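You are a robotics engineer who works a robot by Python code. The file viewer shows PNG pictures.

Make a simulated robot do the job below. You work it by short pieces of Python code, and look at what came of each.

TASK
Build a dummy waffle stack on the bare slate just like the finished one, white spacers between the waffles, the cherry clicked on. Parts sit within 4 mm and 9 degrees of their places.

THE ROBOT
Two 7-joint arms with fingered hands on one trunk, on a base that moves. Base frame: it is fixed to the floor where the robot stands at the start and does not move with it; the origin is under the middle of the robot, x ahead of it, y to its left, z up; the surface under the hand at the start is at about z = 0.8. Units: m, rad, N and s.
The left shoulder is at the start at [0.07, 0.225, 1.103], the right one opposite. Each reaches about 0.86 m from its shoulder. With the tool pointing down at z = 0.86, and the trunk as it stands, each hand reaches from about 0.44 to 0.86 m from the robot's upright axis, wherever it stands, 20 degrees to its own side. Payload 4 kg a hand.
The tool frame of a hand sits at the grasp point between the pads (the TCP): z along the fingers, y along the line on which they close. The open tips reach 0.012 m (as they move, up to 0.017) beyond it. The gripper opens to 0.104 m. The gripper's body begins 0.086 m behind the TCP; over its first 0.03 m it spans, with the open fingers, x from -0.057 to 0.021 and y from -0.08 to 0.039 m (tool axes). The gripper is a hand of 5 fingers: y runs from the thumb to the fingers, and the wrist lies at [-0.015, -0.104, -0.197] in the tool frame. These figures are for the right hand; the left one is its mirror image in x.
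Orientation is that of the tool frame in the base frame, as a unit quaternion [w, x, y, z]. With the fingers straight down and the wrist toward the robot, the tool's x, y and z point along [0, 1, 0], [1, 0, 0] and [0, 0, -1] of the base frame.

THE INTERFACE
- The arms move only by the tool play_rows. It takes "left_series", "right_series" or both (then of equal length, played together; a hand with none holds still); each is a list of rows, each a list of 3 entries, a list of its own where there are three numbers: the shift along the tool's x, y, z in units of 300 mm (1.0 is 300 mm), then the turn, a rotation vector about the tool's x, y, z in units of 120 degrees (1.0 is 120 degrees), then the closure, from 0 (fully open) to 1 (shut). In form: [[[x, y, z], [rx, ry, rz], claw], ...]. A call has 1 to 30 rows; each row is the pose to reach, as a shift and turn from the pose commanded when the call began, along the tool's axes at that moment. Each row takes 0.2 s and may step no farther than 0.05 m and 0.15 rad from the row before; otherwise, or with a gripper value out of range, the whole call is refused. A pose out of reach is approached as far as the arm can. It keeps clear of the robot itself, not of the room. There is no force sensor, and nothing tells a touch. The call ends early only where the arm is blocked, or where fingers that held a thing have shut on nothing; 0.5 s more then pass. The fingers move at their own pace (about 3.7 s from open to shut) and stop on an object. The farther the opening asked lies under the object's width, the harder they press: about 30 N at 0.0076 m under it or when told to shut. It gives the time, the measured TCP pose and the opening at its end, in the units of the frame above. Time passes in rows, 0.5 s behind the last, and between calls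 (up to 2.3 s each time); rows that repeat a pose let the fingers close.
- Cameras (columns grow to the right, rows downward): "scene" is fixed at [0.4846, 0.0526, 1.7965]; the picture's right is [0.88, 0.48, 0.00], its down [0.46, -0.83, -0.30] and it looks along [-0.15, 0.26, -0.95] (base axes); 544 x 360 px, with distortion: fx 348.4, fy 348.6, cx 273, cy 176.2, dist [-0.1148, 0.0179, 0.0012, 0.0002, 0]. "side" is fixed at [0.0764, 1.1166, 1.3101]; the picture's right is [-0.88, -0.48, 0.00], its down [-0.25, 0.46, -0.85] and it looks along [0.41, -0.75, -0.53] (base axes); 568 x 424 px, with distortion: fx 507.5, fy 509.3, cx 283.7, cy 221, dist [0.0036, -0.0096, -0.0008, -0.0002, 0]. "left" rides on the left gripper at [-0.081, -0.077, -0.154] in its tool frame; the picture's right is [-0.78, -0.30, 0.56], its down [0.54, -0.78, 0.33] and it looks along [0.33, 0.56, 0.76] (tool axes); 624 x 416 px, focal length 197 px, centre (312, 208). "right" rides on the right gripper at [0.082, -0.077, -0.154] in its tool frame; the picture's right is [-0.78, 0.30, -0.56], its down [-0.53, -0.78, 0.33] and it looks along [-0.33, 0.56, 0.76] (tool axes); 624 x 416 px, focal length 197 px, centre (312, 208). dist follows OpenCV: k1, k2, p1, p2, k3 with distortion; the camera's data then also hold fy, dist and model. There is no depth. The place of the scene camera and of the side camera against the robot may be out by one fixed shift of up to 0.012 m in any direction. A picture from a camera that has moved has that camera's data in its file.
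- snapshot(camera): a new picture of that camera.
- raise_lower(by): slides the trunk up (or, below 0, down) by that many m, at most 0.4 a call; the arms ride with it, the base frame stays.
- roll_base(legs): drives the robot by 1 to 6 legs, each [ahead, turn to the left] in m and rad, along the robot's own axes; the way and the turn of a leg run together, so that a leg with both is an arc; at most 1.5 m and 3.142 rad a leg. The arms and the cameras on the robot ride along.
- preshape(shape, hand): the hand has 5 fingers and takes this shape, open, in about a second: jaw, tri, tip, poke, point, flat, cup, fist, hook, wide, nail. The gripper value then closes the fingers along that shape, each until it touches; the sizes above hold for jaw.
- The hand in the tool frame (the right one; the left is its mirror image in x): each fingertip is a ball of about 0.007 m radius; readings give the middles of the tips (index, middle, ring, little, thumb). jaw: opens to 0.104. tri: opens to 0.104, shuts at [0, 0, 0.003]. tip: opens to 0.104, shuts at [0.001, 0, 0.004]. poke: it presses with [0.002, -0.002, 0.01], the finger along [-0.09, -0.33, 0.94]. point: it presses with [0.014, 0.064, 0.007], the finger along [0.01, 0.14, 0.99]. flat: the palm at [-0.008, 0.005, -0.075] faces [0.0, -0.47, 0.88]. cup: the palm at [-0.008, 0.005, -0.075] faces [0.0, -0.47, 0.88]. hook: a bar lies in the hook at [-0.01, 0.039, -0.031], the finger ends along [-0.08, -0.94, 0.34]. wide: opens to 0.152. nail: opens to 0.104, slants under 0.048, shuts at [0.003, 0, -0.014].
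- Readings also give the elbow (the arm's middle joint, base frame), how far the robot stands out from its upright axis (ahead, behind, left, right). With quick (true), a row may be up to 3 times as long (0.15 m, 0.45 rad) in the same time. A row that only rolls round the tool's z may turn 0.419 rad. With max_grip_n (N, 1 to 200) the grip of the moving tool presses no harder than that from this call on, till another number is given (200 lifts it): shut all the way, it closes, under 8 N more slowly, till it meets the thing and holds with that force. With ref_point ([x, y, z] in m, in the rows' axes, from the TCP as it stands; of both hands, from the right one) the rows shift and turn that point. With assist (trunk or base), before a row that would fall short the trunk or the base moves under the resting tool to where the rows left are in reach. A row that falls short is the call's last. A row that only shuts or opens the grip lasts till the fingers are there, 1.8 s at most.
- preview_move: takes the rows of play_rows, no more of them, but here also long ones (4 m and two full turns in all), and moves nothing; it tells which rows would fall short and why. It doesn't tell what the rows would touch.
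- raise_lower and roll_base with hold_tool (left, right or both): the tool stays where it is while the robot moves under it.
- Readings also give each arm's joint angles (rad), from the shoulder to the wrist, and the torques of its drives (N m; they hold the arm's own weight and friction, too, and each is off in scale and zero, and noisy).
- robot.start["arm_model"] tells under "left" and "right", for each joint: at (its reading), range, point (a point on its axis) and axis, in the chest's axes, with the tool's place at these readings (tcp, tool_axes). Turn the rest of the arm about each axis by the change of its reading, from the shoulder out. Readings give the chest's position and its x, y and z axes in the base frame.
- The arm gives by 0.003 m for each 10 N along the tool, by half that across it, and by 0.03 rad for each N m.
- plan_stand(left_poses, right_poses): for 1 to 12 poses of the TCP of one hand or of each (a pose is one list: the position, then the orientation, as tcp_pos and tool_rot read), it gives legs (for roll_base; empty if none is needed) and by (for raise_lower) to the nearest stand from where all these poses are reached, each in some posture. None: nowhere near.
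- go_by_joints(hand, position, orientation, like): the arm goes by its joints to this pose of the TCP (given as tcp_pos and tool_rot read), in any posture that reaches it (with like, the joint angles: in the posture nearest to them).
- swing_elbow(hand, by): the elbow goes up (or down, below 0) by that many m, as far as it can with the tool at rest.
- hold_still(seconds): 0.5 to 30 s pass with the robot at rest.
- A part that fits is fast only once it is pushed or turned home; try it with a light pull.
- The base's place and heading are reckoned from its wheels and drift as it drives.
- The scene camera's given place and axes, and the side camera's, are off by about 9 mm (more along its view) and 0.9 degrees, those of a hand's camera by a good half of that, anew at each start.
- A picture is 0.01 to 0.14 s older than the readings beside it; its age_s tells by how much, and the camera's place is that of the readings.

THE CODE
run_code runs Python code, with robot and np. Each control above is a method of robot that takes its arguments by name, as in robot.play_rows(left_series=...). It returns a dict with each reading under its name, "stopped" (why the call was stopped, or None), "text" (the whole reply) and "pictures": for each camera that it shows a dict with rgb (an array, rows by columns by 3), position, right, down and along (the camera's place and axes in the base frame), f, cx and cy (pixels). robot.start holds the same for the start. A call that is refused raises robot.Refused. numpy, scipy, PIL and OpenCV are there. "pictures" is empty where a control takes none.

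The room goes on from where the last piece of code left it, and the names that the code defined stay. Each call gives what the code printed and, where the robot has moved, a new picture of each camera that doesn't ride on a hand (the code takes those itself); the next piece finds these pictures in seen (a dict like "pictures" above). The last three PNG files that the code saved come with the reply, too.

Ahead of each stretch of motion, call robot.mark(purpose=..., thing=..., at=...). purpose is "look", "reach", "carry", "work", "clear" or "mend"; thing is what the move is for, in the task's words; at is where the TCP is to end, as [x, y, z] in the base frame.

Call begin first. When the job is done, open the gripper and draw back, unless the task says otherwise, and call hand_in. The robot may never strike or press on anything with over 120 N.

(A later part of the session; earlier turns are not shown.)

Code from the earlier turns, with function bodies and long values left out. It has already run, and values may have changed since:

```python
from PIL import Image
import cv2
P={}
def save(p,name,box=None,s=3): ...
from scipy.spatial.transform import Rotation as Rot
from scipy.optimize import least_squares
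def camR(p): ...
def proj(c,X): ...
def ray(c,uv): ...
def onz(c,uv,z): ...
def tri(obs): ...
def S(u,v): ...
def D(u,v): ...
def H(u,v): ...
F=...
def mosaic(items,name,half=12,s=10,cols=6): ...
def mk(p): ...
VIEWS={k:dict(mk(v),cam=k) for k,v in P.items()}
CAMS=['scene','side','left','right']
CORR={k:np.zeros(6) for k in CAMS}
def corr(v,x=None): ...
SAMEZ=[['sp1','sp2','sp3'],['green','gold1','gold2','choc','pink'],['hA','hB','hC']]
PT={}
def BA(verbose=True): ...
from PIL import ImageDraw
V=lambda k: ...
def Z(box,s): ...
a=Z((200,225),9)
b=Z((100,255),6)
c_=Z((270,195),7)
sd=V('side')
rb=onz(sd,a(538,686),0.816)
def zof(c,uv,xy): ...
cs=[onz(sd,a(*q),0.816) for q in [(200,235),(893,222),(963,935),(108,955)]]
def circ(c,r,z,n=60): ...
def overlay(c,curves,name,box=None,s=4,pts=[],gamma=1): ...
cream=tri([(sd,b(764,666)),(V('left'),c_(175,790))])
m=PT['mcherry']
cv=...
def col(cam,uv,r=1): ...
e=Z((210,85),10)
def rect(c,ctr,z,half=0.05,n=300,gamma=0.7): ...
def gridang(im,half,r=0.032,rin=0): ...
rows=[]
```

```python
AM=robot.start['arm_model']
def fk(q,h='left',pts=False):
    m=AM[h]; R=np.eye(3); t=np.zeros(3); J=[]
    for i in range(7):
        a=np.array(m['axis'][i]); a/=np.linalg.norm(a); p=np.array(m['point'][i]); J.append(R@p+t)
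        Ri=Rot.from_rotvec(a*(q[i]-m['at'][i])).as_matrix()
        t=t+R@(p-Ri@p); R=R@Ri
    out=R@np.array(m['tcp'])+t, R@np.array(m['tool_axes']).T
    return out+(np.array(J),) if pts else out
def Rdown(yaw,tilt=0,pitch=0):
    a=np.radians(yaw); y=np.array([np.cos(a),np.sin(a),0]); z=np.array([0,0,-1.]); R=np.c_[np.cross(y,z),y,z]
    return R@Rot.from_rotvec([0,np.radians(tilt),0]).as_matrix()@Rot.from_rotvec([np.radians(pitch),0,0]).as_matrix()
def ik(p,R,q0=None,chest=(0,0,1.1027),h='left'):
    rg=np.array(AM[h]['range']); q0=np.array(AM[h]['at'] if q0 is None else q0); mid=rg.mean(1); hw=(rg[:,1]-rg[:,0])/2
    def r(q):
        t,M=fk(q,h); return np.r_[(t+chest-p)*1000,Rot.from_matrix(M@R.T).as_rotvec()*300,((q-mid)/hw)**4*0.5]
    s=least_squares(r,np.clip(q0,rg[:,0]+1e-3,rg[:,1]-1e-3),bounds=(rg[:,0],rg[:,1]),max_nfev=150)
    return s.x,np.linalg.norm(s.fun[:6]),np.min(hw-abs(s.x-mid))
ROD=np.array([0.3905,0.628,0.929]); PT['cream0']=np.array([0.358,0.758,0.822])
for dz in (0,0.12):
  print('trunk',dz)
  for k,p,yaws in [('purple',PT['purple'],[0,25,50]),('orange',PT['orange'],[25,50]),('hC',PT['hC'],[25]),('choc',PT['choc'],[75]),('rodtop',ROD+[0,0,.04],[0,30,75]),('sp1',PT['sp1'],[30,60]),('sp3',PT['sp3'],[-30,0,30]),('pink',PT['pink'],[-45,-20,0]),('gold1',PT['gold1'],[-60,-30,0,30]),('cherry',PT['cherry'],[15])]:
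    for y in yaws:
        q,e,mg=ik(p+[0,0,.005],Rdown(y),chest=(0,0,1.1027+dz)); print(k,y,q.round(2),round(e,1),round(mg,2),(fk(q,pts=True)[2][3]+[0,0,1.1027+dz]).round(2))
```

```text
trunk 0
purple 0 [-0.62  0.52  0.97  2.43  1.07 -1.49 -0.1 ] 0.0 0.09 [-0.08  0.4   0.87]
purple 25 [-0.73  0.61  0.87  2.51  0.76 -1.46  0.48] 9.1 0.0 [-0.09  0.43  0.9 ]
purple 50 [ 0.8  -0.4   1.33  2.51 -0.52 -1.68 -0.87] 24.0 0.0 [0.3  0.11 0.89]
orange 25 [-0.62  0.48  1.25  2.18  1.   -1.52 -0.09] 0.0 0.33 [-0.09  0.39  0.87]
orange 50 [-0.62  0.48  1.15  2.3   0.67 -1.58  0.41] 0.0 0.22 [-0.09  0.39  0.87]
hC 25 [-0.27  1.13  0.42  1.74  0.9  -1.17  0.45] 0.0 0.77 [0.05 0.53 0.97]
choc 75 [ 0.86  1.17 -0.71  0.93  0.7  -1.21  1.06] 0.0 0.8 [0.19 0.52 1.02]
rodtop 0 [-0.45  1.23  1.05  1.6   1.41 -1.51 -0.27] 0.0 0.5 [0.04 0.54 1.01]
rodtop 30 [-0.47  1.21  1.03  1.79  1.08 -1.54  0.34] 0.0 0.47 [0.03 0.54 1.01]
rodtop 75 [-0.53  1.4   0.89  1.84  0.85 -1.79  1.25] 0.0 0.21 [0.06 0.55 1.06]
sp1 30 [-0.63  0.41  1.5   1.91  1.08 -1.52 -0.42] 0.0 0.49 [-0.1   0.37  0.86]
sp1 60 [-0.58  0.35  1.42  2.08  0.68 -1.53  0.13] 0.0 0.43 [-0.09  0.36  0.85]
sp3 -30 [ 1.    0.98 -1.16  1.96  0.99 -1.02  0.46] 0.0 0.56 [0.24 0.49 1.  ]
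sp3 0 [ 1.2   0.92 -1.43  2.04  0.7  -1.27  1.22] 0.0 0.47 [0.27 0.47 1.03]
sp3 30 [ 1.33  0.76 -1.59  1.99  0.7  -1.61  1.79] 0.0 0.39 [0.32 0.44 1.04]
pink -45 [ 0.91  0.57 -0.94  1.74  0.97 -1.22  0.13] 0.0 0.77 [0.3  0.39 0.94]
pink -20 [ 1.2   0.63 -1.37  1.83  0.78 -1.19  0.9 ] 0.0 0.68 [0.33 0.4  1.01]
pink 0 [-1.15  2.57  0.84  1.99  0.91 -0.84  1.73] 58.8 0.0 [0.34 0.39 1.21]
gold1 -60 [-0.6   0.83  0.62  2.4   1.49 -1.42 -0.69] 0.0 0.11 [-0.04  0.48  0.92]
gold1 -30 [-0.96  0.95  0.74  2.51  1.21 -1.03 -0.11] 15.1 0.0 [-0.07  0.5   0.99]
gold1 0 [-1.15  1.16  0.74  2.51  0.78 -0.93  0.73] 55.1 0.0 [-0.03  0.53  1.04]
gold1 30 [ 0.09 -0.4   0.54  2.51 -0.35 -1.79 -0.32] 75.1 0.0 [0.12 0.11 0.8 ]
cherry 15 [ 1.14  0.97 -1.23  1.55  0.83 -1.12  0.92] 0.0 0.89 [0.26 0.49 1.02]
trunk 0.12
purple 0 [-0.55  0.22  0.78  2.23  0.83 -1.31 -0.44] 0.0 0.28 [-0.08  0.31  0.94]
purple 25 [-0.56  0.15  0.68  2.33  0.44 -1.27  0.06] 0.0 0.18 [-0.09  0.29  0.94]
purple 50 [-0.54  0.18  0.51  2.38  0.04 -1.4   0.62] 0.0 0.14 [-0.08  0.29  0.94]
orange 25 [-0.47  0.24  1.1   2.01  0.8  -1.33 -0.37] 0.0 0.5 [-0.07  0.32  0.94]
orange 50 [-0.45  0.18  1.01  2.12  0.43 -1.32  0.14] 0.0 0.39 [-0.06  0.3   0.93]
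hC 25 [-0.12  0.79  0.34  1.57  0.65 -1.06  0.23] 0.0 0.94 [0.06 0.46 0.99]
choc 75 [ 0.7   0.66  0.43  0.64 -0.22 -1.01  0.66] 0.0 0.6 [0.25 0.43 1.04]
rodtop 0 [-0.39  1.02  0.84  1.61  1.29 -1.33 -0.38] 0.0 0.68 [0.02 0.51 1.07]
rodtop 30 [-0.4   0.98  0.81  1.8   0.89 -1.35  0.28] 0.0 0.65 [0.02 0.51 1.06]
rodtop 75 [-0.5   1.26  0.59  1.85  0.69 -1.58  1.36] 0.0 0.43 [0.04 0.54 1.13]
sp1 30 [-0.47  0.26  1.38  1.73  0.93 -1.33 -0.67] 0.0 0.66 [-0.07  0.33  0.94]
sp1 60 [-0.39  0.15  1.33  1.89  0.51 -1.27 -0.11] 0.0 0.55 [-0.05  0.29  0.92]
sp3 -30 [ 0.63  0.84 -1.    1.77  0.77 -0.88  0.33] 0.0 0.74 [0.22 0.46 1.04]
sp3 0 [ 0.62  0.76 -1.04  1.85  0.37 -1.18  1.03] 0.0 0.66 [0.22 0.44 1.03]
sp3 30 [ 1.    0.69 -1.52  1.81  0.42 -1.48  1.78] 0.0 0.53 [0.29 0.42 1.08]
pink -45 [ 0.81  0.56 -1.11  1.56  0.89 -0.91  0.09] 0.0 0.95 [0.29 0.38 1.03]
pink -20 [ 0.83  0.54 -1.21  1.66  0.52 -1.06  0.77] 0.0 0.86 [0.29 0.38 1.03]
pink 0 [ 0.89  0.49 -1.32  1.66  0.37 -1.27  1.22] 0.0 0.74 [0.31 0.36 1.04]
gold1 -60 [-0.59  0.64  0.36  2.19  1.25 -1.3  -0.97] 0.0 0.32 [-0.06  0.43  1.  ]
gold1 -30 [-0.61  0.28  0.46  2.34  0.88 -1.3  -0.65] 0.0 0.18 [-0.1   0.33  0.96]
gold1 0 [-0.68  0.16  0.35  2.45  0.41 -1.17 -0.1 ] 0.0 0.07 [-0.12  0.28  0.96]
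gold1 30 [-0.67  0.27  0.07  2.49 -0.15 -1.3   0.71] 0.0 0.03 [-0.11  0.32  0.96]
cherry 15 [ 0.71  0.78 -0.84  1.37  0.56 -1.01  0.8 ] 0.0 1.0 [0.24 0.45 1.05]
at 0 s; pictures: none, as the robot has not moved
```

```python
def q2R(q): return Rot.from_quat([q[1],q[2],q[3],q[0]]).as_matrix()
def R2q(R): q=Rot.from_matrix(R).as_quat(); return [q[3],q[0],q[1],q[2]]
ST=robot.start
CMD={h:dict(p=np.array(ST[h+'_tcp_pos']),R=q2R(ST[h+'_tool_rot']),c=0.) for h in('left','right')}
def clo(w): return float(np.clip(1-w/0.104,0,1))
def plan(wps,h='left',v=0.22,w=0.65,acc=0.45,blend=0.04,vend=None):
    """wps: (pos,R or None,closure or None). Rounded corners, eased ends."""
    c=CMD[h]; K=[np.r_[c['p'],0,0,0,c['c']]]
    for p,R,cl in wps:
        K.append(np.r_[p,K[-1][3:6] if R is None else Rot.from_matrix(c['R'].T@R).as_rotvec(),K[-1][6] if cl is None else cl])
    Q=[K[0]]
    def line(a,b): return [a+(b-a)*t for t in np.linspace(0,1,120)[1:]]
    for i in range(1,len(K)-1):
        l0=np.linalg.norm((K[i]-K[i-1])[:3])+1e-9; l1=np.linalg.norm((K[i+1]-K[i])[:3])+1e-9
        bl=blend[i-1] if hasattr(blend,'__len__') else blend
        a=K[i]+(K[i-1]-K[i])*min(.49,bl/l0); b=K[i]+(K[i+1]-K[i])*min(.49,bl/l1)
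        Q+=line(Q[-1],a); Q+=[(1-t)**2*a+2*t*(1-t)*K[i]+t*t*b for t in np.linspace(0,1,60)[1:]]
    Q+=line(Q[-1],K[-1]); Q=np.array(Q); d=np.diff(Q,axis=0)
    ds=np.maximum.reduce([np.linalg.norm(d[:,:3],axis=1),np.linalg.norm(d[:,3:6],axis=1)*v/w,abs(d[:,6])*v*3.7])+1e-9
    s=np.r_[0,np.cumsum(ds)]; sm=(s[1:]+s[:-1])/2
    vel=np.minimum(v,np.sqrt(2*acc*np.minimum(sm,s[-1]-sm))); t=np.r_[0,np.cumsum(ds/vel)]
    n=max(1,int(np.ceil(t[-1]/0.2))); tt=np.linspace(0,t[-1],n+1)[1:]
    X=np.array([np.interp(tt,t,Q[:,j]) for j in range(7)]).T
    return [(x[:3],c['R']@Rot.from_rotvec(x[3:6]).as_matrix(),float(np.clip(x[6],0,1))) for x in X]
def torows(poses,h):
    c=CMD[h]; return [[(c['R'].T@(p-c['p'])/0.3).tolist(),(Rot.from_matrix(c['R'].T@R).as_rotvec()/np.radians(120)).tolist(),cl] for p,R,cl in poses]
def report(r,h='left'):
    global ST; ST=r
    p=np.array(r[h+'_tcp_pos']); R=q2R(r[h+'_tool_rot'])
    print('t',r['time_s'],'stop',r['stopped'],'tcp',p,'err mm',((p-CMD[h]['p'])*1000).round(1),'deg',np.degrees(Rot.from_matrix(R@CMD[h]['R'].T).as_rotvec()).round(2),'open',r[h+'_opening'])
    print('  q',r[h+'_joint angles'],'tau',r[h+'_joint torques'],'chest',r['chest position']); print('  tips',r[h+'_fingertips'])
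def play(left=None,right=None,**kw):
    ser={h:list(x) for h,x in(('left',left),('right',right)) if x}
    n=max(len(x) for x in ser.values())
    for x in ser.values(): x+=[x[-1]]*(n-len(x))
    for i in range(0,n,30):
        r=robot.play_rows(**{h+'_series':torows(x[i:i+30],h) for h,x in ser.items()},**kw)
        for h,x in ser.items(): p,R,c=x[i:i+30][-1]; CMD[h]=dict(p=np.array(p),R=R,c=c)
        if r['stopped']: print(r['text']); report(r); raise RuntimeError('stopped')
    for h in ser: report(r,h)
    return r
def mark(purpose,thing,at): robot.mark(purpose=purpose,thing=thing,at=[round(float(x),4) for x in at])
def snap(name,cam='left'):
    r=robot.snapshot(camera=cam); v=dict(mk(r['pictures'][cam]),cam=cam)
    s=r if 'left_tcp_pos' in r else ST
    v.update(tcp=np.array(s['left_tcp_pos']),Rt=q2R(s['left_tool_rot']),tips=np.array(s['left_fingertips']))
    VIEWS[name]=v; return V(name)
mark('reach','purple berry',CMD['left']['p'])
r=robot.raise_lower(by=0.12,hold_tool='left'); print(r['text'])
r=robot.preshape(shape='tri',hand='left'); report(r)
for h in CMD: CMD[h]['p']=np.array(r[h+'_tcp_pos']); CMD[h]['R']=q2R(r[h+'_tool_rot'])
tgt=PT['purple']+[0,0,0.075]
L=plan([(tgt,Rdown(25),clo(0.04))]); Rr=plan([(np.array([0.5,-0.3,1.12]),Rdown(-5),0)],h='right')
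print(len(L),len(Rr),robot.preview_move(left_series=torows(L,'left'))['text'],robot.preview_move(right_series=torows(Rr,'right'))['text'])
```

```text
time_s: 2.5
left_tcp_pos: [0.3407, 0.507, 1.0934]
left_tool_rot: [0.0, 0.707, 0.707, 0.0]
left_opening: 0.1038
left_shape: jaw
left_fingertips: [[-0.0056, 0.0579, 0.0031], [0.0112, 0.0591, 0.0042], [0.0282, 0.0607, -0.0009], [0.0435, 0.057, -0.0187], [0.0002, -0.0581, 0.002]]
left_joint angles: [-0.258, 0.974, 1.059, 2.124, 1.297, -1.808, 0.016]
left_joint torques: [4.58, 13.42, 4.71, 0.1, 0.3, 0.8, -0.13]
left_elbow: [0.036, 0.5096, 1.0546]
right_tcp_pos: [0.5686, 0.0089, 1.177]
right_tool_rot: [0.0, 0.707, 0.707, 0.001]
right_opening: 0.1038
right_shape: jaw
right_fingertips: [[0.0059, 0.0579, 0.0031], [-0.0106, 0.0592, 0.0037], [-0.028, 0.0594, 0.0005], [-0.0428, 0.0572, -0.0195], [0.0, -0.059, 0.0017]]
right_joint angles: [1.714, 0.257, -1.279, 1.595, -2.056, 1.717, -1.911]
right_joint torques: [15.77, -0.17, 7.81, -1.12, -0.79, -0.23, 0.0]
right_elbow: [0.3911, -0.2902, 1.2764]
trunk travel left (down, up): [-0.718, 0.222]
robot x, y, heading: [-0.0007, 0.0004, 0.002]
stands out: [0.644, 0.27, 0.581, 0.358]
chest position: [-0.0, 0.0001, 1.2214]
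chest axes: [[1.0, 0.0, -0.0002], [0.0, 1.0, -0.0002], [0.0002, 0.0002, 1.0]]
t 3.4 stop None tcp [0.3417 0.5061 1.0932] err mm [-0.2 -0.7 -0.6] deg [0. 0. 0.] open 0.102
  q [-0.258, 0.974, 1.059, 2.122, 1.297, -1.808, 0.017] tau [4.07, 13.29, 4.36, 0.34, 0.26, 0.87, -0.16] chest [-0.0001, 0.0001, 1.2214]
  tips [[-0.0094, 0.0585, 0.0031], [0.0095, 0.0592, 0.0041], [0.0248, -0.0076, -0.0517], [0.038, -0.0084, -0.0562], [0.0002, -0.0581, 0.002]]
14 10 every row is in reach
left fingertips at the last pose, as now bent (base frame): [[0.341, 0.452, 0.898], [0.334, 0.468, 0.897], [0.268, 0.455, 0.954], [0.261, 0.465, 0.958], [0.231, 0.41, 0.899]] every row is in reach
right fingertips at the last pose, as now bent (base frame): [[0.558, -0.3, 1.117], [0.557, -0.317, 1.116], [0.556, -0.334, 1.12], [0.552, -0.348, 1.139], [0.44, -0.295, 1.118]]
at 3 s; pictures: scene, side
```

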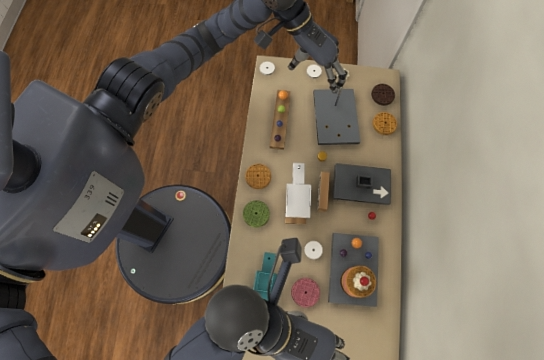

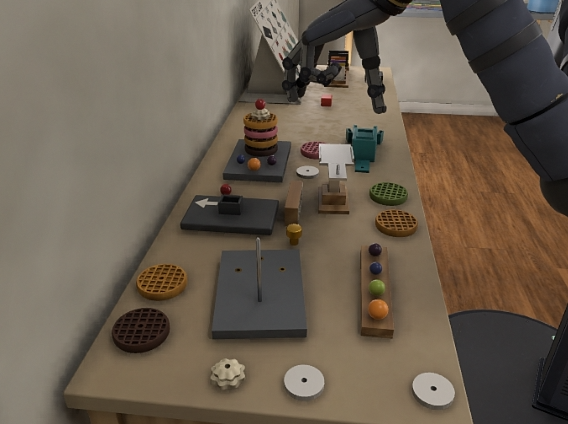

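```python
mark('reach','purple berry',tgt)
play(L,Rr)
v=snap('L1'); s=snap('S1','side'); sc=snap('T1','scene')
def tipsW(v): return v['tcp']+v['tips']@v['Rt'].T
def sph(c,X,r,n=40):
    d=X-c['t']; L=np.linalg.norm(d); d=d/L; a=np.cross(d,[0.3,0.2,1]); a/=np.linalg.norm(a); b=np.cross(d,a); t=np.linspace(0,2*np.pi,n)[:,None]
    return X+r*L/np.sqrt(L*L-r*r)*(a*np.cos(t)+b*np.sin(t))
overlay(v,[sph(v,x,.007) for x in tipsW(v)],'a.png',s=2,pts=list(PT.values()))
u=proj(s,tgt)[0]
overlay(s,[sph(s,x,.007) for x in tipsW(v)],'b.png',(u[0]-80,u[1]-90,u[0]+80,u[1]+90),6,gamma=.7)
save(sc['rgb'],'c.png',(200,30,420,360),3)
```

```text
t 6.7 stop None tcp [0.2844 0.437  0.9012] err mm [-0.7  1.8  1.1] deg [0. 0. 0.] open 0.0382
  q [-0.597, 0.346, 0.768, 2.478, 0.574, -1.452, 0.246] tau [-0.61, 5.25, 3.67, 3.7, 0.1, 0.88, -0.13] chest [-0.0001, -0.0001, 1.2215]
  tips [[-0.0079, 0.0259, 0.0037], [0.0095, 0.0273, 0.004], [0.025, -0.007, -0.0565], [0.0371, -0.0076, -0.0622], [0.0004, -0.0262, 0.0026]]
t 6.7 stop None tcp [ 0.4986 -0.3019  1.1192] err mm [-1.4 -1.9 -0.8] deg [ 0.08 -0.08  0.22] open 0.1038
  q [1.501, 1.229, -1.162, 2.124, -1.941, 1.497, -2.208] tau [8.96, 0.23, 6.52, -1.41, -0.82, -0.56, -0.03] chest [-0.0001, -0.0001, 1.2215]
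  tips [[0.0059, 0.0579, 0.0031], [-0.0106, 0.0592, 0.0037], [-0.028, 0.0594, 0.0005], [-0.0428, 0.0572, -0.0195], [0.0, -0.059, 0.0017]]
at 7 s; pictures: scene, side, a.png, b.png, c.png
```

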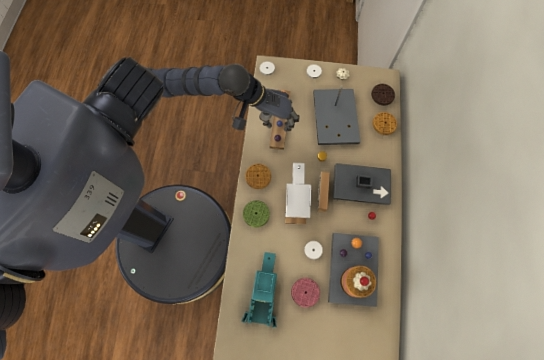

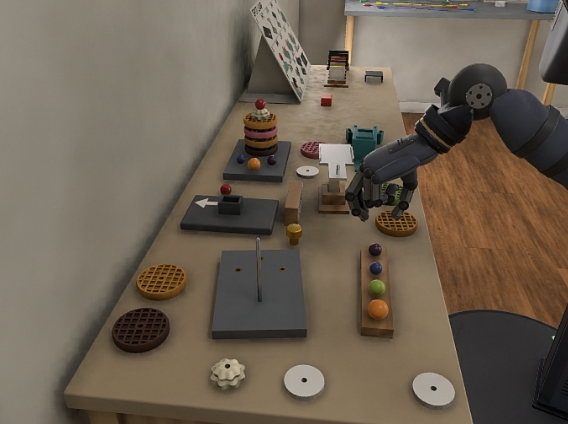

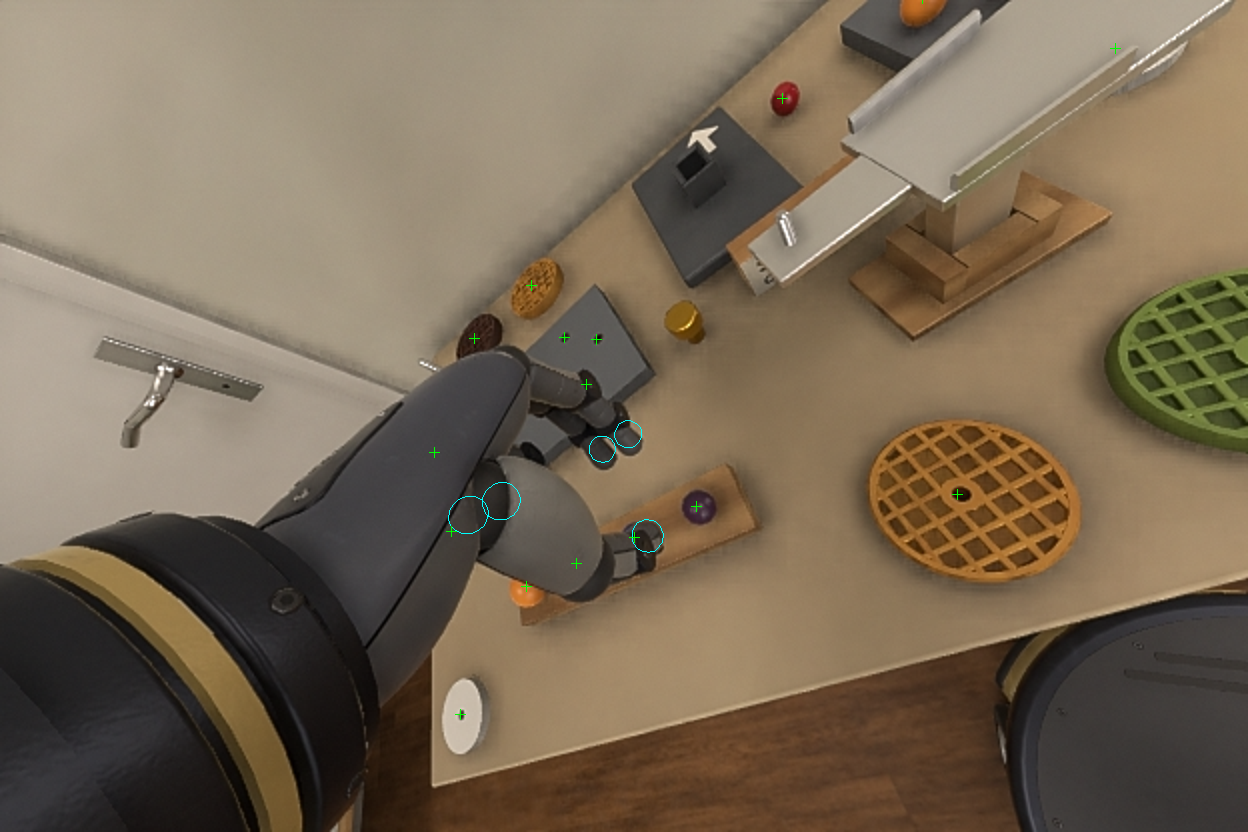

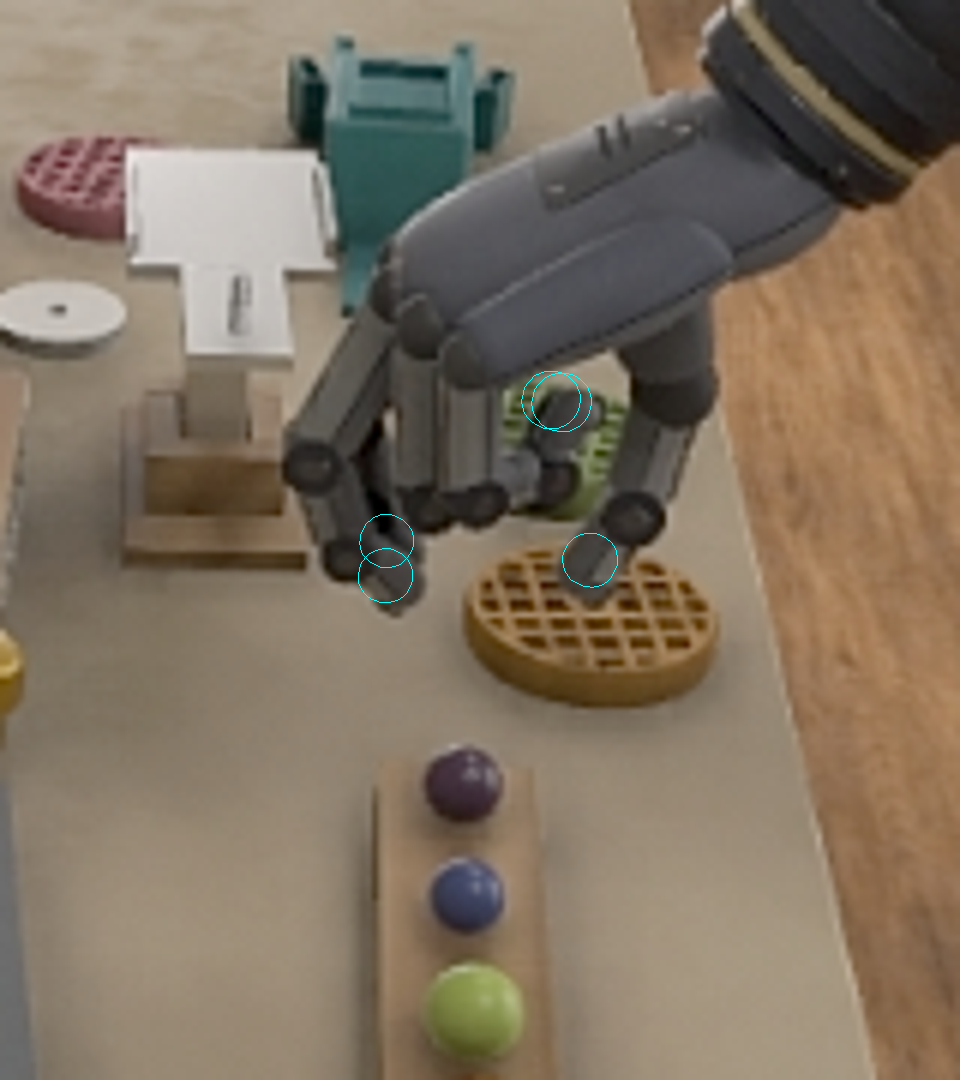

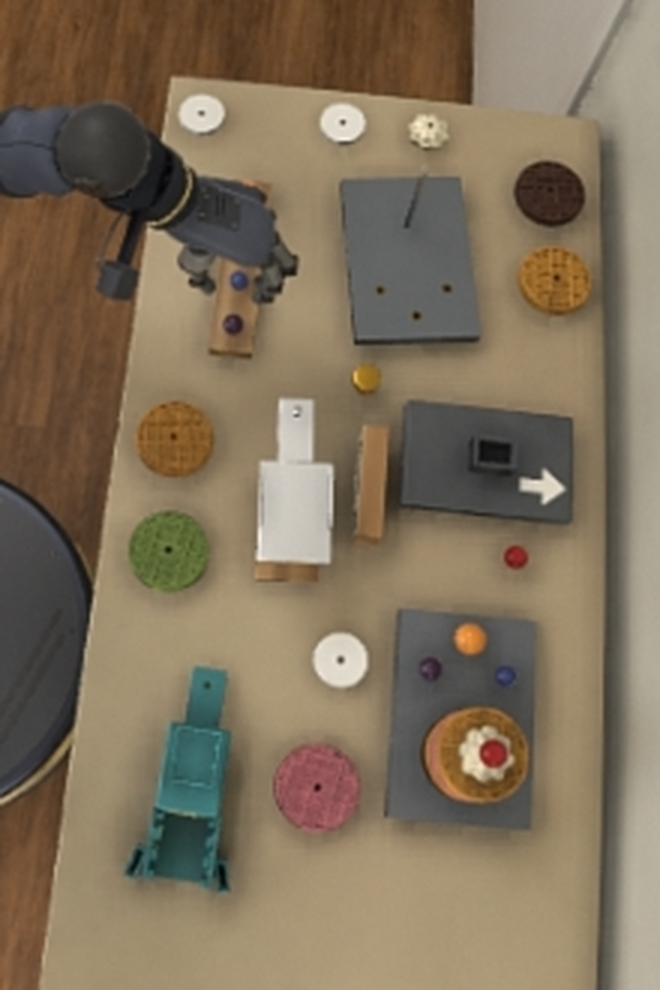

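```python
from scipy.ndimage import map_coordinates, gaussian_filter1d
def samp(c,uv):
    im=c['rgb'].astype(float); sh=uv.shape[:-1]; u=uv.reshape(-1,2)
    return np.stack([map_coordinates(im[...,k],[u[:,1],u[:,0]],order=3,mode='nearest') for k in range(3)],-1).reshape(sh+(3,))
def fit_sphere(c,X,r,win=0.35,fixr=False,ang=None):
    d=X-c['t']; L=np.linalg.norm(d); d=d/L; a=np.cross(d,[0.01,0.02,1]); a/=np.linalg.norm(a); b=np.cross(a,d)
    t=np.linspace(0,2*np.pi,72,endpoint=False) if ang is None else np.radians(ang); x=np.array([0,0,r])
    for w in (win,win*.6,win*.45):
        rs=x[2]*np.linspace(1-w,1+w,41); A=x[0]+np.cos(t)[:,None]*rs; B=x[1]+np.sin(t)[:,None]*rs
        I=samp(c,proj(c,(X+A[...,None]*a+B[...,None]*b).reshape(-1,3)).reshape(len(t),41,2))
        G=np.gradient(I,axis=1); G=np.concatenate([G*.5,2*(G-G.mean(2,keepdims=True))],2)
        g=gaussian_filter1d(np.linalg.norm(G,axis=2),1.5,axis=1); j=g.argmax(1); i=np.arange(len(t)); ok=(j>0)&(j<40)
        ea,eb=A[i,j][ok],B[i,j][ok]
        s=least_squares(lambda y:np.r_[np.hypot(ea-y[0],eb-y[1])-(r if fixr else y[2]),(y[2]-r)*(1 if fixr else 0)]*1000,x,loss='cauchy',f_scale=0.3,x_scale=.001); x=s.x
    Xn=X+x[0]*a+x[1]*b
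    return proj(c,Xn)[0],x[2],float(np.mean(abs(s.fun)<0.4)*ok.mean())
def fit_hole(c,uv,rad=4):
    im=c['rgb'].astype(float).sum(2); uv=np.array(uv,float); yy,xx=np.mgrid[:im.shape[0],:im.shape[1]]
    for _ in range(4):
        m=np.hypot(xx-uv[0],yy-uv[1])<=rad; g=im[m]; lo=g.min(); hi=np.percentile(g,75); w=np.clip((hi-.3*(hi-lo))-g,0,.45*(hi-lo))
        uv=np.array([(w*xx[m]).sum(),(w*yy[m]).sum()])/w.sum()
    return uv
RAD=dict(orange=.014,lime=.012,blue=.0095,purple=.0105,cherry=.0115,morange=.014,mblue=.0095,mpurple=.0105,mcherry=.0115)
def add(view,keys,rad=4,show=None):
    c=V(view); it=[]
    for k in keys:
        if k in RAD: uv,rr,q=fit_sphere(c,PT[k],RAD[k]); print(view,k,'r',round(rr*1000,2),'q',round(q,2),(uv-proj(c,PT[k])[0]).round(1))
        else: uv=fit_hole(c,proj(c,PT[k])[0],rad)
        F.setdefault(k,{})[view]=tuple(uv); it.append((k,c['rgb'],uv))
    return it
for vw in ['scene','side','left','right']:
    add(vw,[k for k in RAD if vw in F[k]])
    add(vw,[k for k in ['hA','hB','hC','sp1','sp2'] if vw in F[k]],rad=5 if vw=='side' else 3.5)
it=add('L1',['purple','cherry','hB','hC','sp1'],3.5)+add('L1',['gold1'],8)
# slate corners (top face)
for k,o in dict(k1=dict(side=a(200,235),left=c_(490,133),L1=H(596,285),scene=S(639,449)),k2=dict(side=a(893,222),left=c_(801,306),L1=H(647,363),scene=S(473,453)),k3=dict(side=a(963,935),scene=S(456,240)),k4=dict(side=a(108,955),scene=S(613,237))).items(): F[k]=o
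SAMEZ[2]+=['k1','k2','k3','k4']
F['cream']=dict(side=tuple(fit_hole(sd,b(764,666),5)),T1=tuple(fit_hole(V('T1'),(200+430/3-.5,30+125/3-.5),2.5)))
it+=[(k+c,VIEWS[c]['rgb'],uv) for k in ['k1','k2','k3','k4','cream'] for c,uv in F[k].items()]
mosaic(it,'a.png',half=9,s=11,cols=7)
def corr(v,x=None,dv=None):
    x=CORR[v['cam']] if x is None else x; dv=v.get('dv',np.zeros(6)) if dv is None else dv
    c=dict(v); c['t']=v['t']+v['R']@x[:3]; c['R']=v['R']@Rot.from_rotvec(x[3:]).as_matrix()
    if v['cam']=='left':
        M=Rot.from_rotvec(dv[3:]).as_matrix(); c['t']=v['tcp']+dv[:3]+M@(c['t']-v['tcp']); c['R']=M@c['R']; c['tcp']=v['tcp']+dv[:3]; c['Rt']=M@v['Rt']
    return c
VIEWS['left'].update(tcp=np.array(robot.start['left_tcp_pos']),Rt=q2R(robot.start['left_tool_rot']),tips=np.array(robot.start['left_fingertips']))
for k in ['left','L1']: w=VIEWS[k]; print('cam in tool',w['Rt'].T@(w['t']-w['tcp']),Rot.from_matrix(w['Rt'].T@w['R']).as_rotvec())
def BA(verbose=True):
    names=[k for k in F if len(F[k])>=2]; LV=[k for k,v in VIEWS.items() if v['cam']=='left' and any(k in F[n] for n in names)]
    X0=[PT[k] if k in PT else tri([(V(c),uv) for c,uv in F[k].items()]) for k in names]; o=24+3*len(names)
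    x0=np.r_[np.concatenate([CORR[k] for k in CAMS]),np.concatenate(X0),np.concatenate([VIEWS[k].get('dv',np.zeros(6)) for k in LV])]
    obs={c:([i for i,k in enumerate(names) if c in F[k]],np.array([F[k][c] for k in names if c in F[k]])) for c in VIEWS}; obs={c:z for c,z in obs.items() if z[0]}
    def res(x):
        cs={k:x[6*i:6*i+6] for i,k in enumerate(CAMS)}; dv={k:x[o+6*i:o+6*i+6] for i,k in enumerate(LV)}; X=x[24:o].reshape(-1,3); r=[]
        for c,(ix,uv) in obs.items(): r.append(((proj(corr(VIEWS[c],cs[VIEWS[c]['cam']],dv.get(c)),X[ix])-uv)/0.25).ravel())
        for k in CAMS:
            s=(0.009,0.009) if k in('scene','side') else (0.003,0.005); r+=[cs[k][:3]/s[0],cs[k][3:]/s[1]]
        for k in LV: r+=[dv[k][:3]/0.0007,dv[k][3:]/0.002]
        for g in SAMEZ:
            z=np.array([X[names.index(k),2] for k in g if k in names]); r.append((z-z.mean())/0.0003)
        return np.concatenate(r)
    s=least_squares(res,x0,x_scale=0.01,loss='soft_l1',f_scale=1.5)
    for i,k in enumerate(CAMS): CORR[k]=s.x[6*i:6*i+6]
    for i,k in enumerate(LV): VIEWS[k]['dv']=s.x[o+6*i:o+6*i+6]
    sd=np.sqrt(np.diag(np.linalg.inv(s.jac.T@s.jac)))
    for i,k in enumerate(names):
        PT[k]=s.x[24+3*i:27+3*i]; e={c:(proj(V(c),PT[k])[0]-uv).round(1).tolist() for c,uv in F[k].items()}; e={c:z for c,z in e.items() if np.hypot(*z)>0.5}
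        if verbose or e: print(k,PT[k],(sd[24+3*i:27+3*i]*1000).round(1),e)
    print('left cam',CORR['left'],sd[12:18],'cost',round(s.cost,1))
    for k in LV[-3:]: print(k,'dv',(VIEWS[k]['dv']*1000).round(1))
BA()
v=V('L1'); overlay(v,[sph(v,x,.007) for x in tipsW(v)[[0,1,4]]],'b.png',(260,170,380,310),8,pts=[PT['purple']],gamma=.7)
```

```text
scene orange r 13.34 q 0.64 [-0.2 -0.1]
scene lime r 10.97 q 0.57 [0.1 0.2]
scene blue r 9.32 q 0.68 [0.1 0. ]
scene purple r 10.15 q 0.92 [-0.1  0.1]
scene cherry r 10.82 q 0.81 [-0.   0.3]
scene morange r 13.45 q 0.85 [-0.   0.2]
scene mblue r 9.08 q 0.66 [-0.   0.1]
scene mpurple r 10.38 q 0.68 [-0.   0.1]
scene mcherry r 11.11 q 0.89 [0.3 0.3]
side orange r 13.83 q 0.7 [0.1 0.4]
side lime r 11.91 q 0.67 [-0.2  0.1]
side blue r 9.62 q 0.85 [-0.2  0.4]
side purple r 10.6 q 0.82 [0.3 0.3]
side cherry r 11.46 q 0.79 [0.1 0.3]
side morange r 13.55 q 0.84 [0.1 0.3]
side mblue r 9.35 q 0.59 [0.  0.3]
side mpurple r 11.29 q 0.53 [-0.2  0. ]
side mcherry r 11.63 q 0.77 [0.  0.6]
left orange r 13.98 q 0.84 [ 0.2 -0.1]
left lime r 11.98 q 0.95 [ 0.  -0.2]
left blue r 9.46 q 1.0 [-0.3  0. ]
left purple r 10.45 q 0.93 [0.2 0. ]
left cherry r 11.03 q 0.85 [0.2 0.2]
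left morange r 13.77 q 0.79 [0.2 0.2]
left mblue r 9.52 q 0.7 [0.1 0.2]
left mpurple r 10.43 q 0.67 [-0.2  0.7]
left mcherry r 11.26 q 0.7 [-0.3  0.9]
right cherry r 11.03 q 0.81 [0.7 0.5]
right morange r 13.97 q 0.92 [0.6 0.5]
right mblue r 9.21 q 0.67 [0.1 0.3]
right mpurple r 9.93 q 0.74 [-0.1  0.3]
right mcherry r 10.96 q 0.75 [0.4 0.6]
L1 purple r 10.52 q 1.0 [1.3 0.4]
L1 cherry r 11.53 q 0.82 [1.2 0.4]
cam in tool [-0.0823 -0.078  -0.1544] [-0.6731 -0.6728 -2.5062]
cam in tool [-0.0813 -0.0773 -0.1551] [-0.6719 -0.672  -2.5053]
sp1 [0.1295 0.653  0.8058] [2.6 2.6 3. ] {}
sp2 [0.2736 0.718  0.8059] [2.4 2.7 3. ] {}
sp3 [0.5325 0.1894 0.8058] [2.  1.9 3. ] {}
green [0.3407 0.2034 0.8119] [1.9 1.9 3. ] {}
gold1 [0.2902 0.3053 0.812 ] [1.9 1.8 3. ] {}
gold2 [0.5581 0.651  0.8119] [2.3 2.5 3. ] {}
choc [0.5129 0.7472 0.8119] [2.4 2.8 3. ] {}
pink [0.5651 0.0761 0.812 ] [2.1 2.2 3. ] {}
hA [0.4008 0.5446 0.8158] [2.  2.1 3. ] {}
hB [0.4461 0.5372 0.8156] [2.  2.1 3. ] {}
hC [0.461  0.5805 0.8158] [2.1 2.2 3. ] {}
orange [0.2314 0.5737 0.8272] [2.2 2.3 3. ] {}
lime [0.25   0.5273 0.8254] [2.1 2.1 3. ] {}
blue [0.2684 0.4807 0.8236] [2.1 2.  3. ] {}
purple [0.2866 0.4345 0.8244] [2.  1.9 3. ] {}
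cherry [0.6386 0.3563 0.8085] [2.2 1.9 3.1] {}
morange [0.6291 0.2593 0.8283] [2.2 1.9 3. ] {}
mblue [0.6726 0.2449 0.8244] [2.3 2.  3. ] {}
mpurple [0.6082 0.2181 0.8254] [2.1 1.9 3. ] {}
mcherry [0.6694 0.1623 0.9262] [2.3 2.1 2.7] {}
k1 [0.5133 0.5483 0.8153] [2.1 2.2 3. ] {}
k2 [0.4025 0.4826 0.8156] [2. 2. 3.] {'L1': [0.1, 2.0]}
k3 [0.3068 0.645  0.8155] [2.2 2.4 3. ] {}
k4 [0.418  0.7109 0.8154] [2.3 2.6 3. ] {}
cream [0.363  0.7541 0.8181] [2.4 2.8 3.1] {}
left cam [-0.0011  0.0011 -0.0009 -0.     -0.0021  0.0015] [0.0021 0.0021 0.002  0.0026 0.0025 0.0028] cost 26.3
left dv [-0.2 -0.2  0.1  0.   0.6 -0.3]
L1 dv [ 0.   0.3 -0.1  0.5 -0.6  0.2]
at 7 s; pictures: a.png, b.png
```

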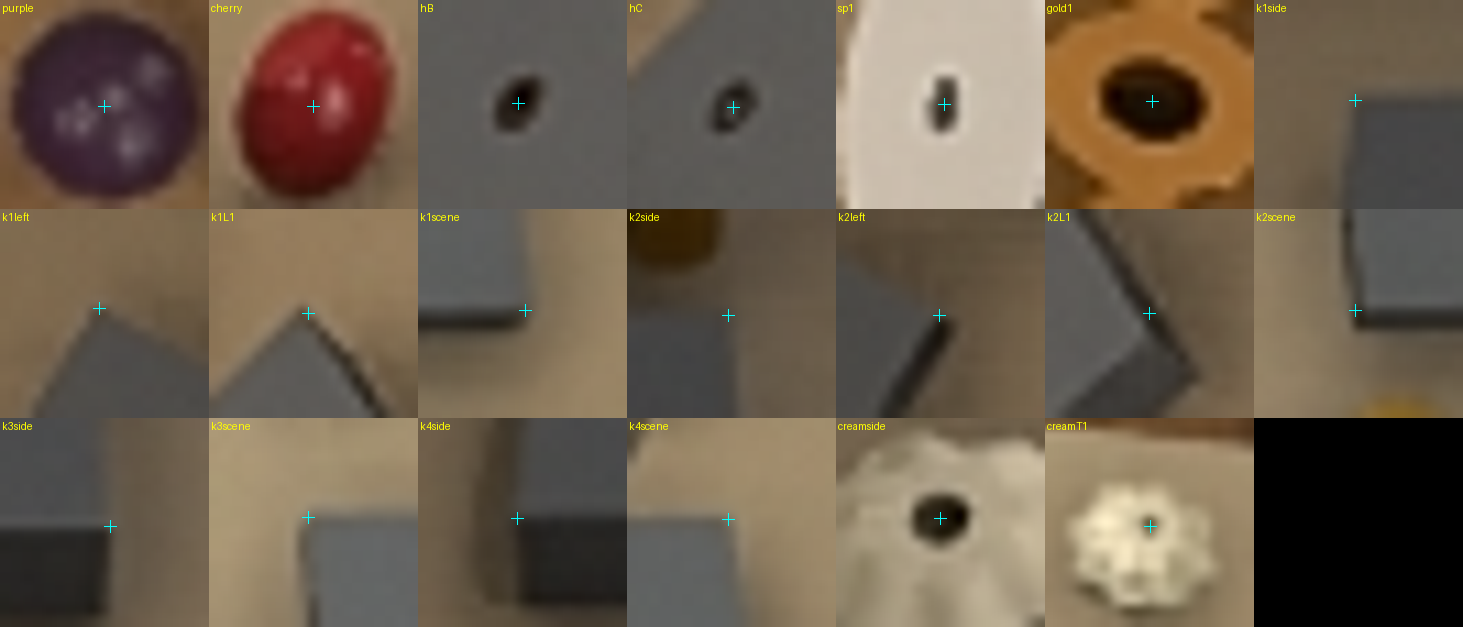

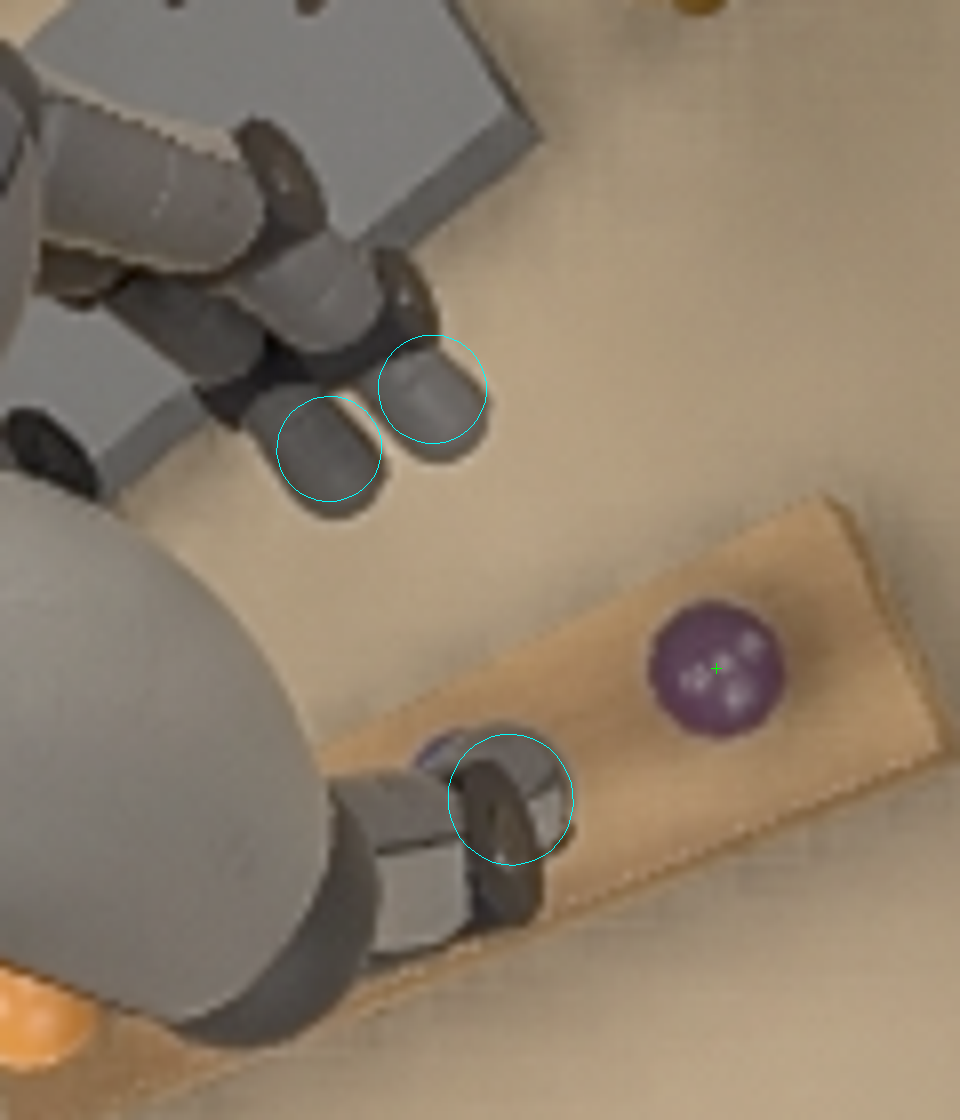

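```python
F['k2']['L1']=(F['k2']['L1'][0]+.1,F['k2']['L1'][1]+2)
CT=np.array([-0.0815,-0.0773,-0.1544]); CR=Rot.from_rotvec([-0.6725,-0.6724,-2.5058]).as_matrix()
LOG=[]
def snap(name,cam='left'):
    r=robot.snapshot(camera=cam); v=dict(mk(r['pictures'][cam]),cam=cam)
    s=r if 'left_tcp_pos' in r else ST
    v.update(tcp=np.array(s['left_tcp_pos']),Rt=q2R(s['left_tool_rot']),tips=np.array(s['left_fingertips']),cmd=CMD['left']['p'].copy())
    if cam=='left':
        v['read']=v['tcp']; v['Rt']=v['R']@CR.T; v['tcp']=v['t']-v['Rt']@CT
        print(name,'camtcp-cmd',((v['tcp']-v['cmd'])*1000).round(1),'read-cmd',((v['read']-v['cmd'])*1000).round(1),'rot',np.degrees(Rot.from_matrix(v['Rt']@CMD['left']['R'].T).as_rotvec()).round(2))
    VIEWS[name]=v; return V(name)
for k in ['left','L1']:
    w=VIEWS[k]; w['read']=w['tcp']; w['Rt']=w['R']@CR.T; w['tcp']=w['t']-w['Rt']@CT; print(w['tcp'],w['read'])
print(CMD['left']['p'])
def look(n,X=None,curves=lambda c:[],hw=60,hs=45,pts=[],tips=True):
    v=snap('L%s'%n); s=snap('S%s'%n,'side'); X=v['tcp'] if X is None else X; ims=[]
    for c,h in((v,hw),(s,hs)):
        u=proj(c,X)[0].round(); ims.append(overlay(c,([sph(c,x,.007) for x in tipsW(v)[[0,1,4]]] if tips else [])+curves(c),None,(u[0]-h,u[1]-h,u[0]+h,u[1]+h),720//(2*h),pts=pts,gamma=.7))
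    M=Image.new('RGB',(1440,720)); M.paste(ims[0],(0,0)); M.paste(ims[1],(720,0)); M.save('a.png'); return v,s
def intool(v,X): return v['Rt'].T@(X-v['tcp'])
R=Rdown(25); GOFF=np.array([0.0007,0.0013,0.0043]); g=PT['purple']-R@GOFF
mark('reach','purple berry',g)
play(plan([(g,R,clo(0.034))],v=0.12))
v,s=look(2,curves=lambda c:[sph(c,PT['purple'],.0105)])
it=add('L2',['purple']); print(intool(v,PT['purple']))
overlay(v,[],'b.png',s=2,pts=list(PT.values()))
```

```text
[0.3412 0.5061 1.0938] [0.3419 0.5068 1.0938]
[0.2843 0.4371 0.9019] [0.2844 0.437  0.9012]
[0.2851 0.4352 0.9001]
t 8.2 stop None tcp [0.2838 0.4332 0.8307] err mm [-1.9 -0.1  2. ] deg [0. 0. 0.] open 0.0316
  q [-0.632, 0.23, 0.635, 2.337, 0.442, -1.218, 0.168] tau [-1.08, 3.87, 3.2, 4.79, 0.17, 0.89, -0.16] chest [-0.0, -0.0001, 1.2215]
  tips [[-0.0076, 0.0237, 0.0039], [0.0091, 0.0243, 0.0042], [0.025, -0.007, -0.0565], [0.0371, -0.0076, -0.0622], [-0.0001, -0.0251, 0.003]]
L2 camtcp-cmd [-2.  -0.9  0.9] read-cmd [-1.9 -0.1  2. ] rot [ 0.06 -0.04  0.02]
L2 purple r 10.49 q 0.93 [1.6 1.1]
[0.0007 0.0035 0.0052]
at 8 s; pictures: scene, side, a.png, b.png
```

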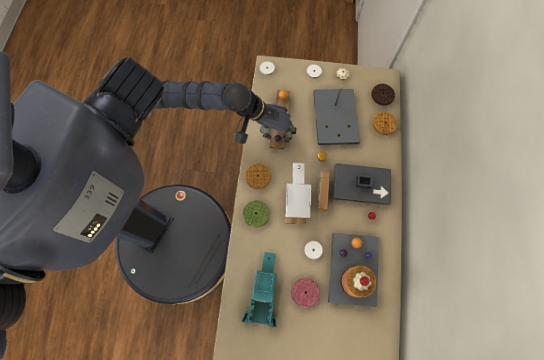

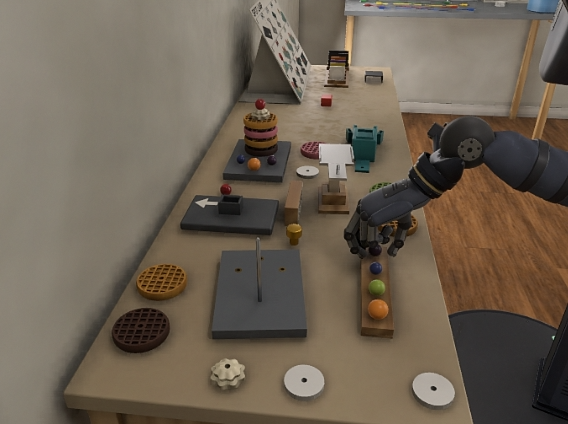

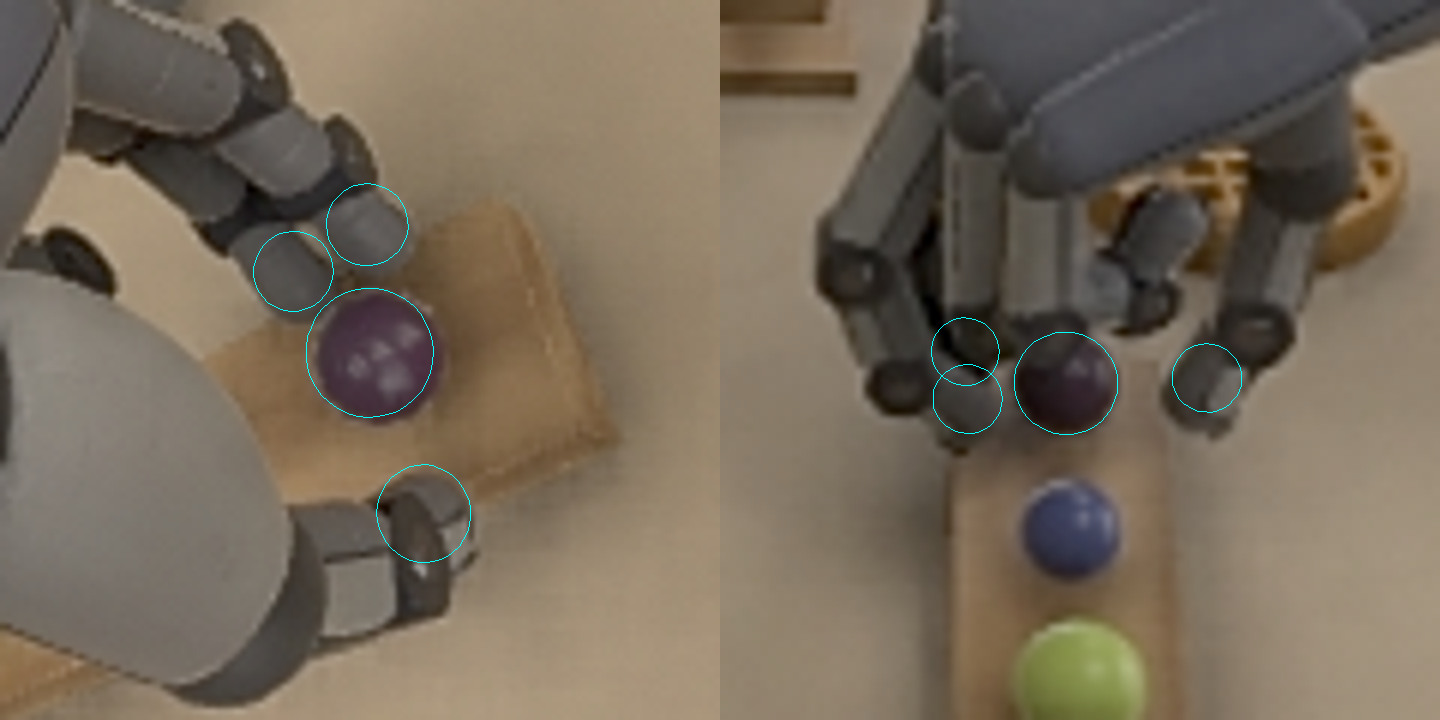

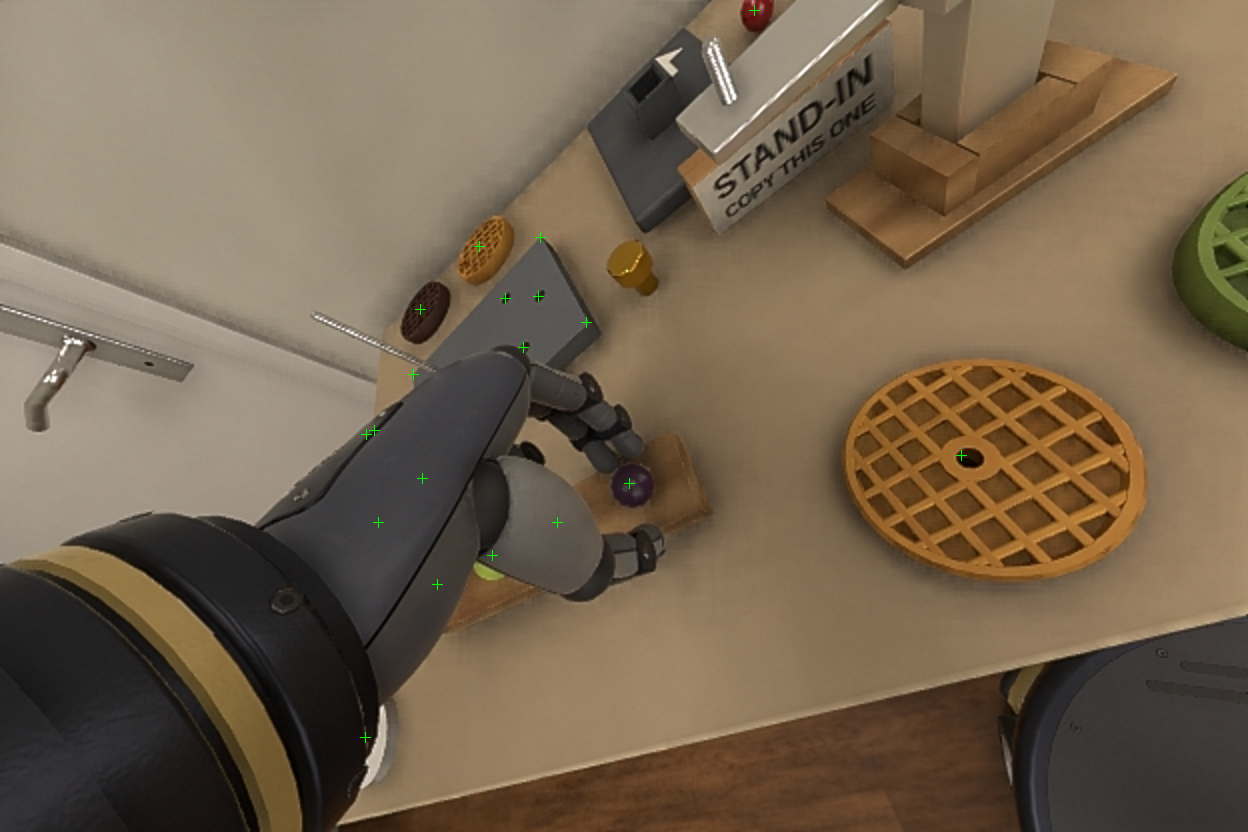

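```python
it=add('L2',['hB','hC'],3.5); F['gold1']['L2']=tuple(fit_hole(v,H(970,457),11)); it.append(('g',v['rgb'],F['gold1']['L2']))
mosaic(it,'b.png')
BA(False)
for k in ['L1','L2']: v=V(k); print(k,(v['tcp']-v['cmd'])*1000,intool(v,PT['purple']))
print(PT['purple'],PT['hC'])
def show(n,X=None,curves=lambda c:[],hw=60,hs=45,pts=[],tips=True,name='a.png'):
    v=V('L%s'%n); s=V('S%s'%n); X=v['tcp'] if X is None else X; ims=[]
    for c,h in((v,hw),(s,hs)):
        u=proj(c,X)[0].round(); ims.append(overlay(c,([sph(c,x,.007) for x in tipsW(v)[[0,1,4]]] if tips else [])+curves(c),None,(u[0]-h,u[1]-h,u[0]+h,u[1]+h),720//(2*h),pts=pts,gamma=.7))
    M=Image.new('RGB',(1440,720)); M.paste(ims[0],(0,0)); M.paste(ims[1],(720,0)); M.save(name)
show(2,curves=lambda c:[sph(c,PT['purple'],.0105)],hw=45,hs=36)
show(1,hw=45,hs=36,name='c.png')
```

```text
left cam [-0.0012  0.0001 -0.0005 -0.001  -0.0006  0.0017] [0.0021 0.002  0.002  0.0026 0.0024 0.0027] cost 18.8
left dv [-0.3 -0.4  0.1  0.1  0.3 -0.2]
L1 dv [-0.5 -0.3  0.1  0.5 -0.6  0.2]
L2 dv [ 0.6  1.1 -0.1 -0.4  0.5 -0.1]
Traceback (most recent call last):
  File "code12", line 5, in <module>
    for k in ['L1','L2']: v=V(k); print(k,(v['tcp']-v['cmd'])*1000,intool(v,PT['purple']))
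                                                    ~^^^^^^^
KeyError: 'cmd'
at 8 s; pictures: b.png
```

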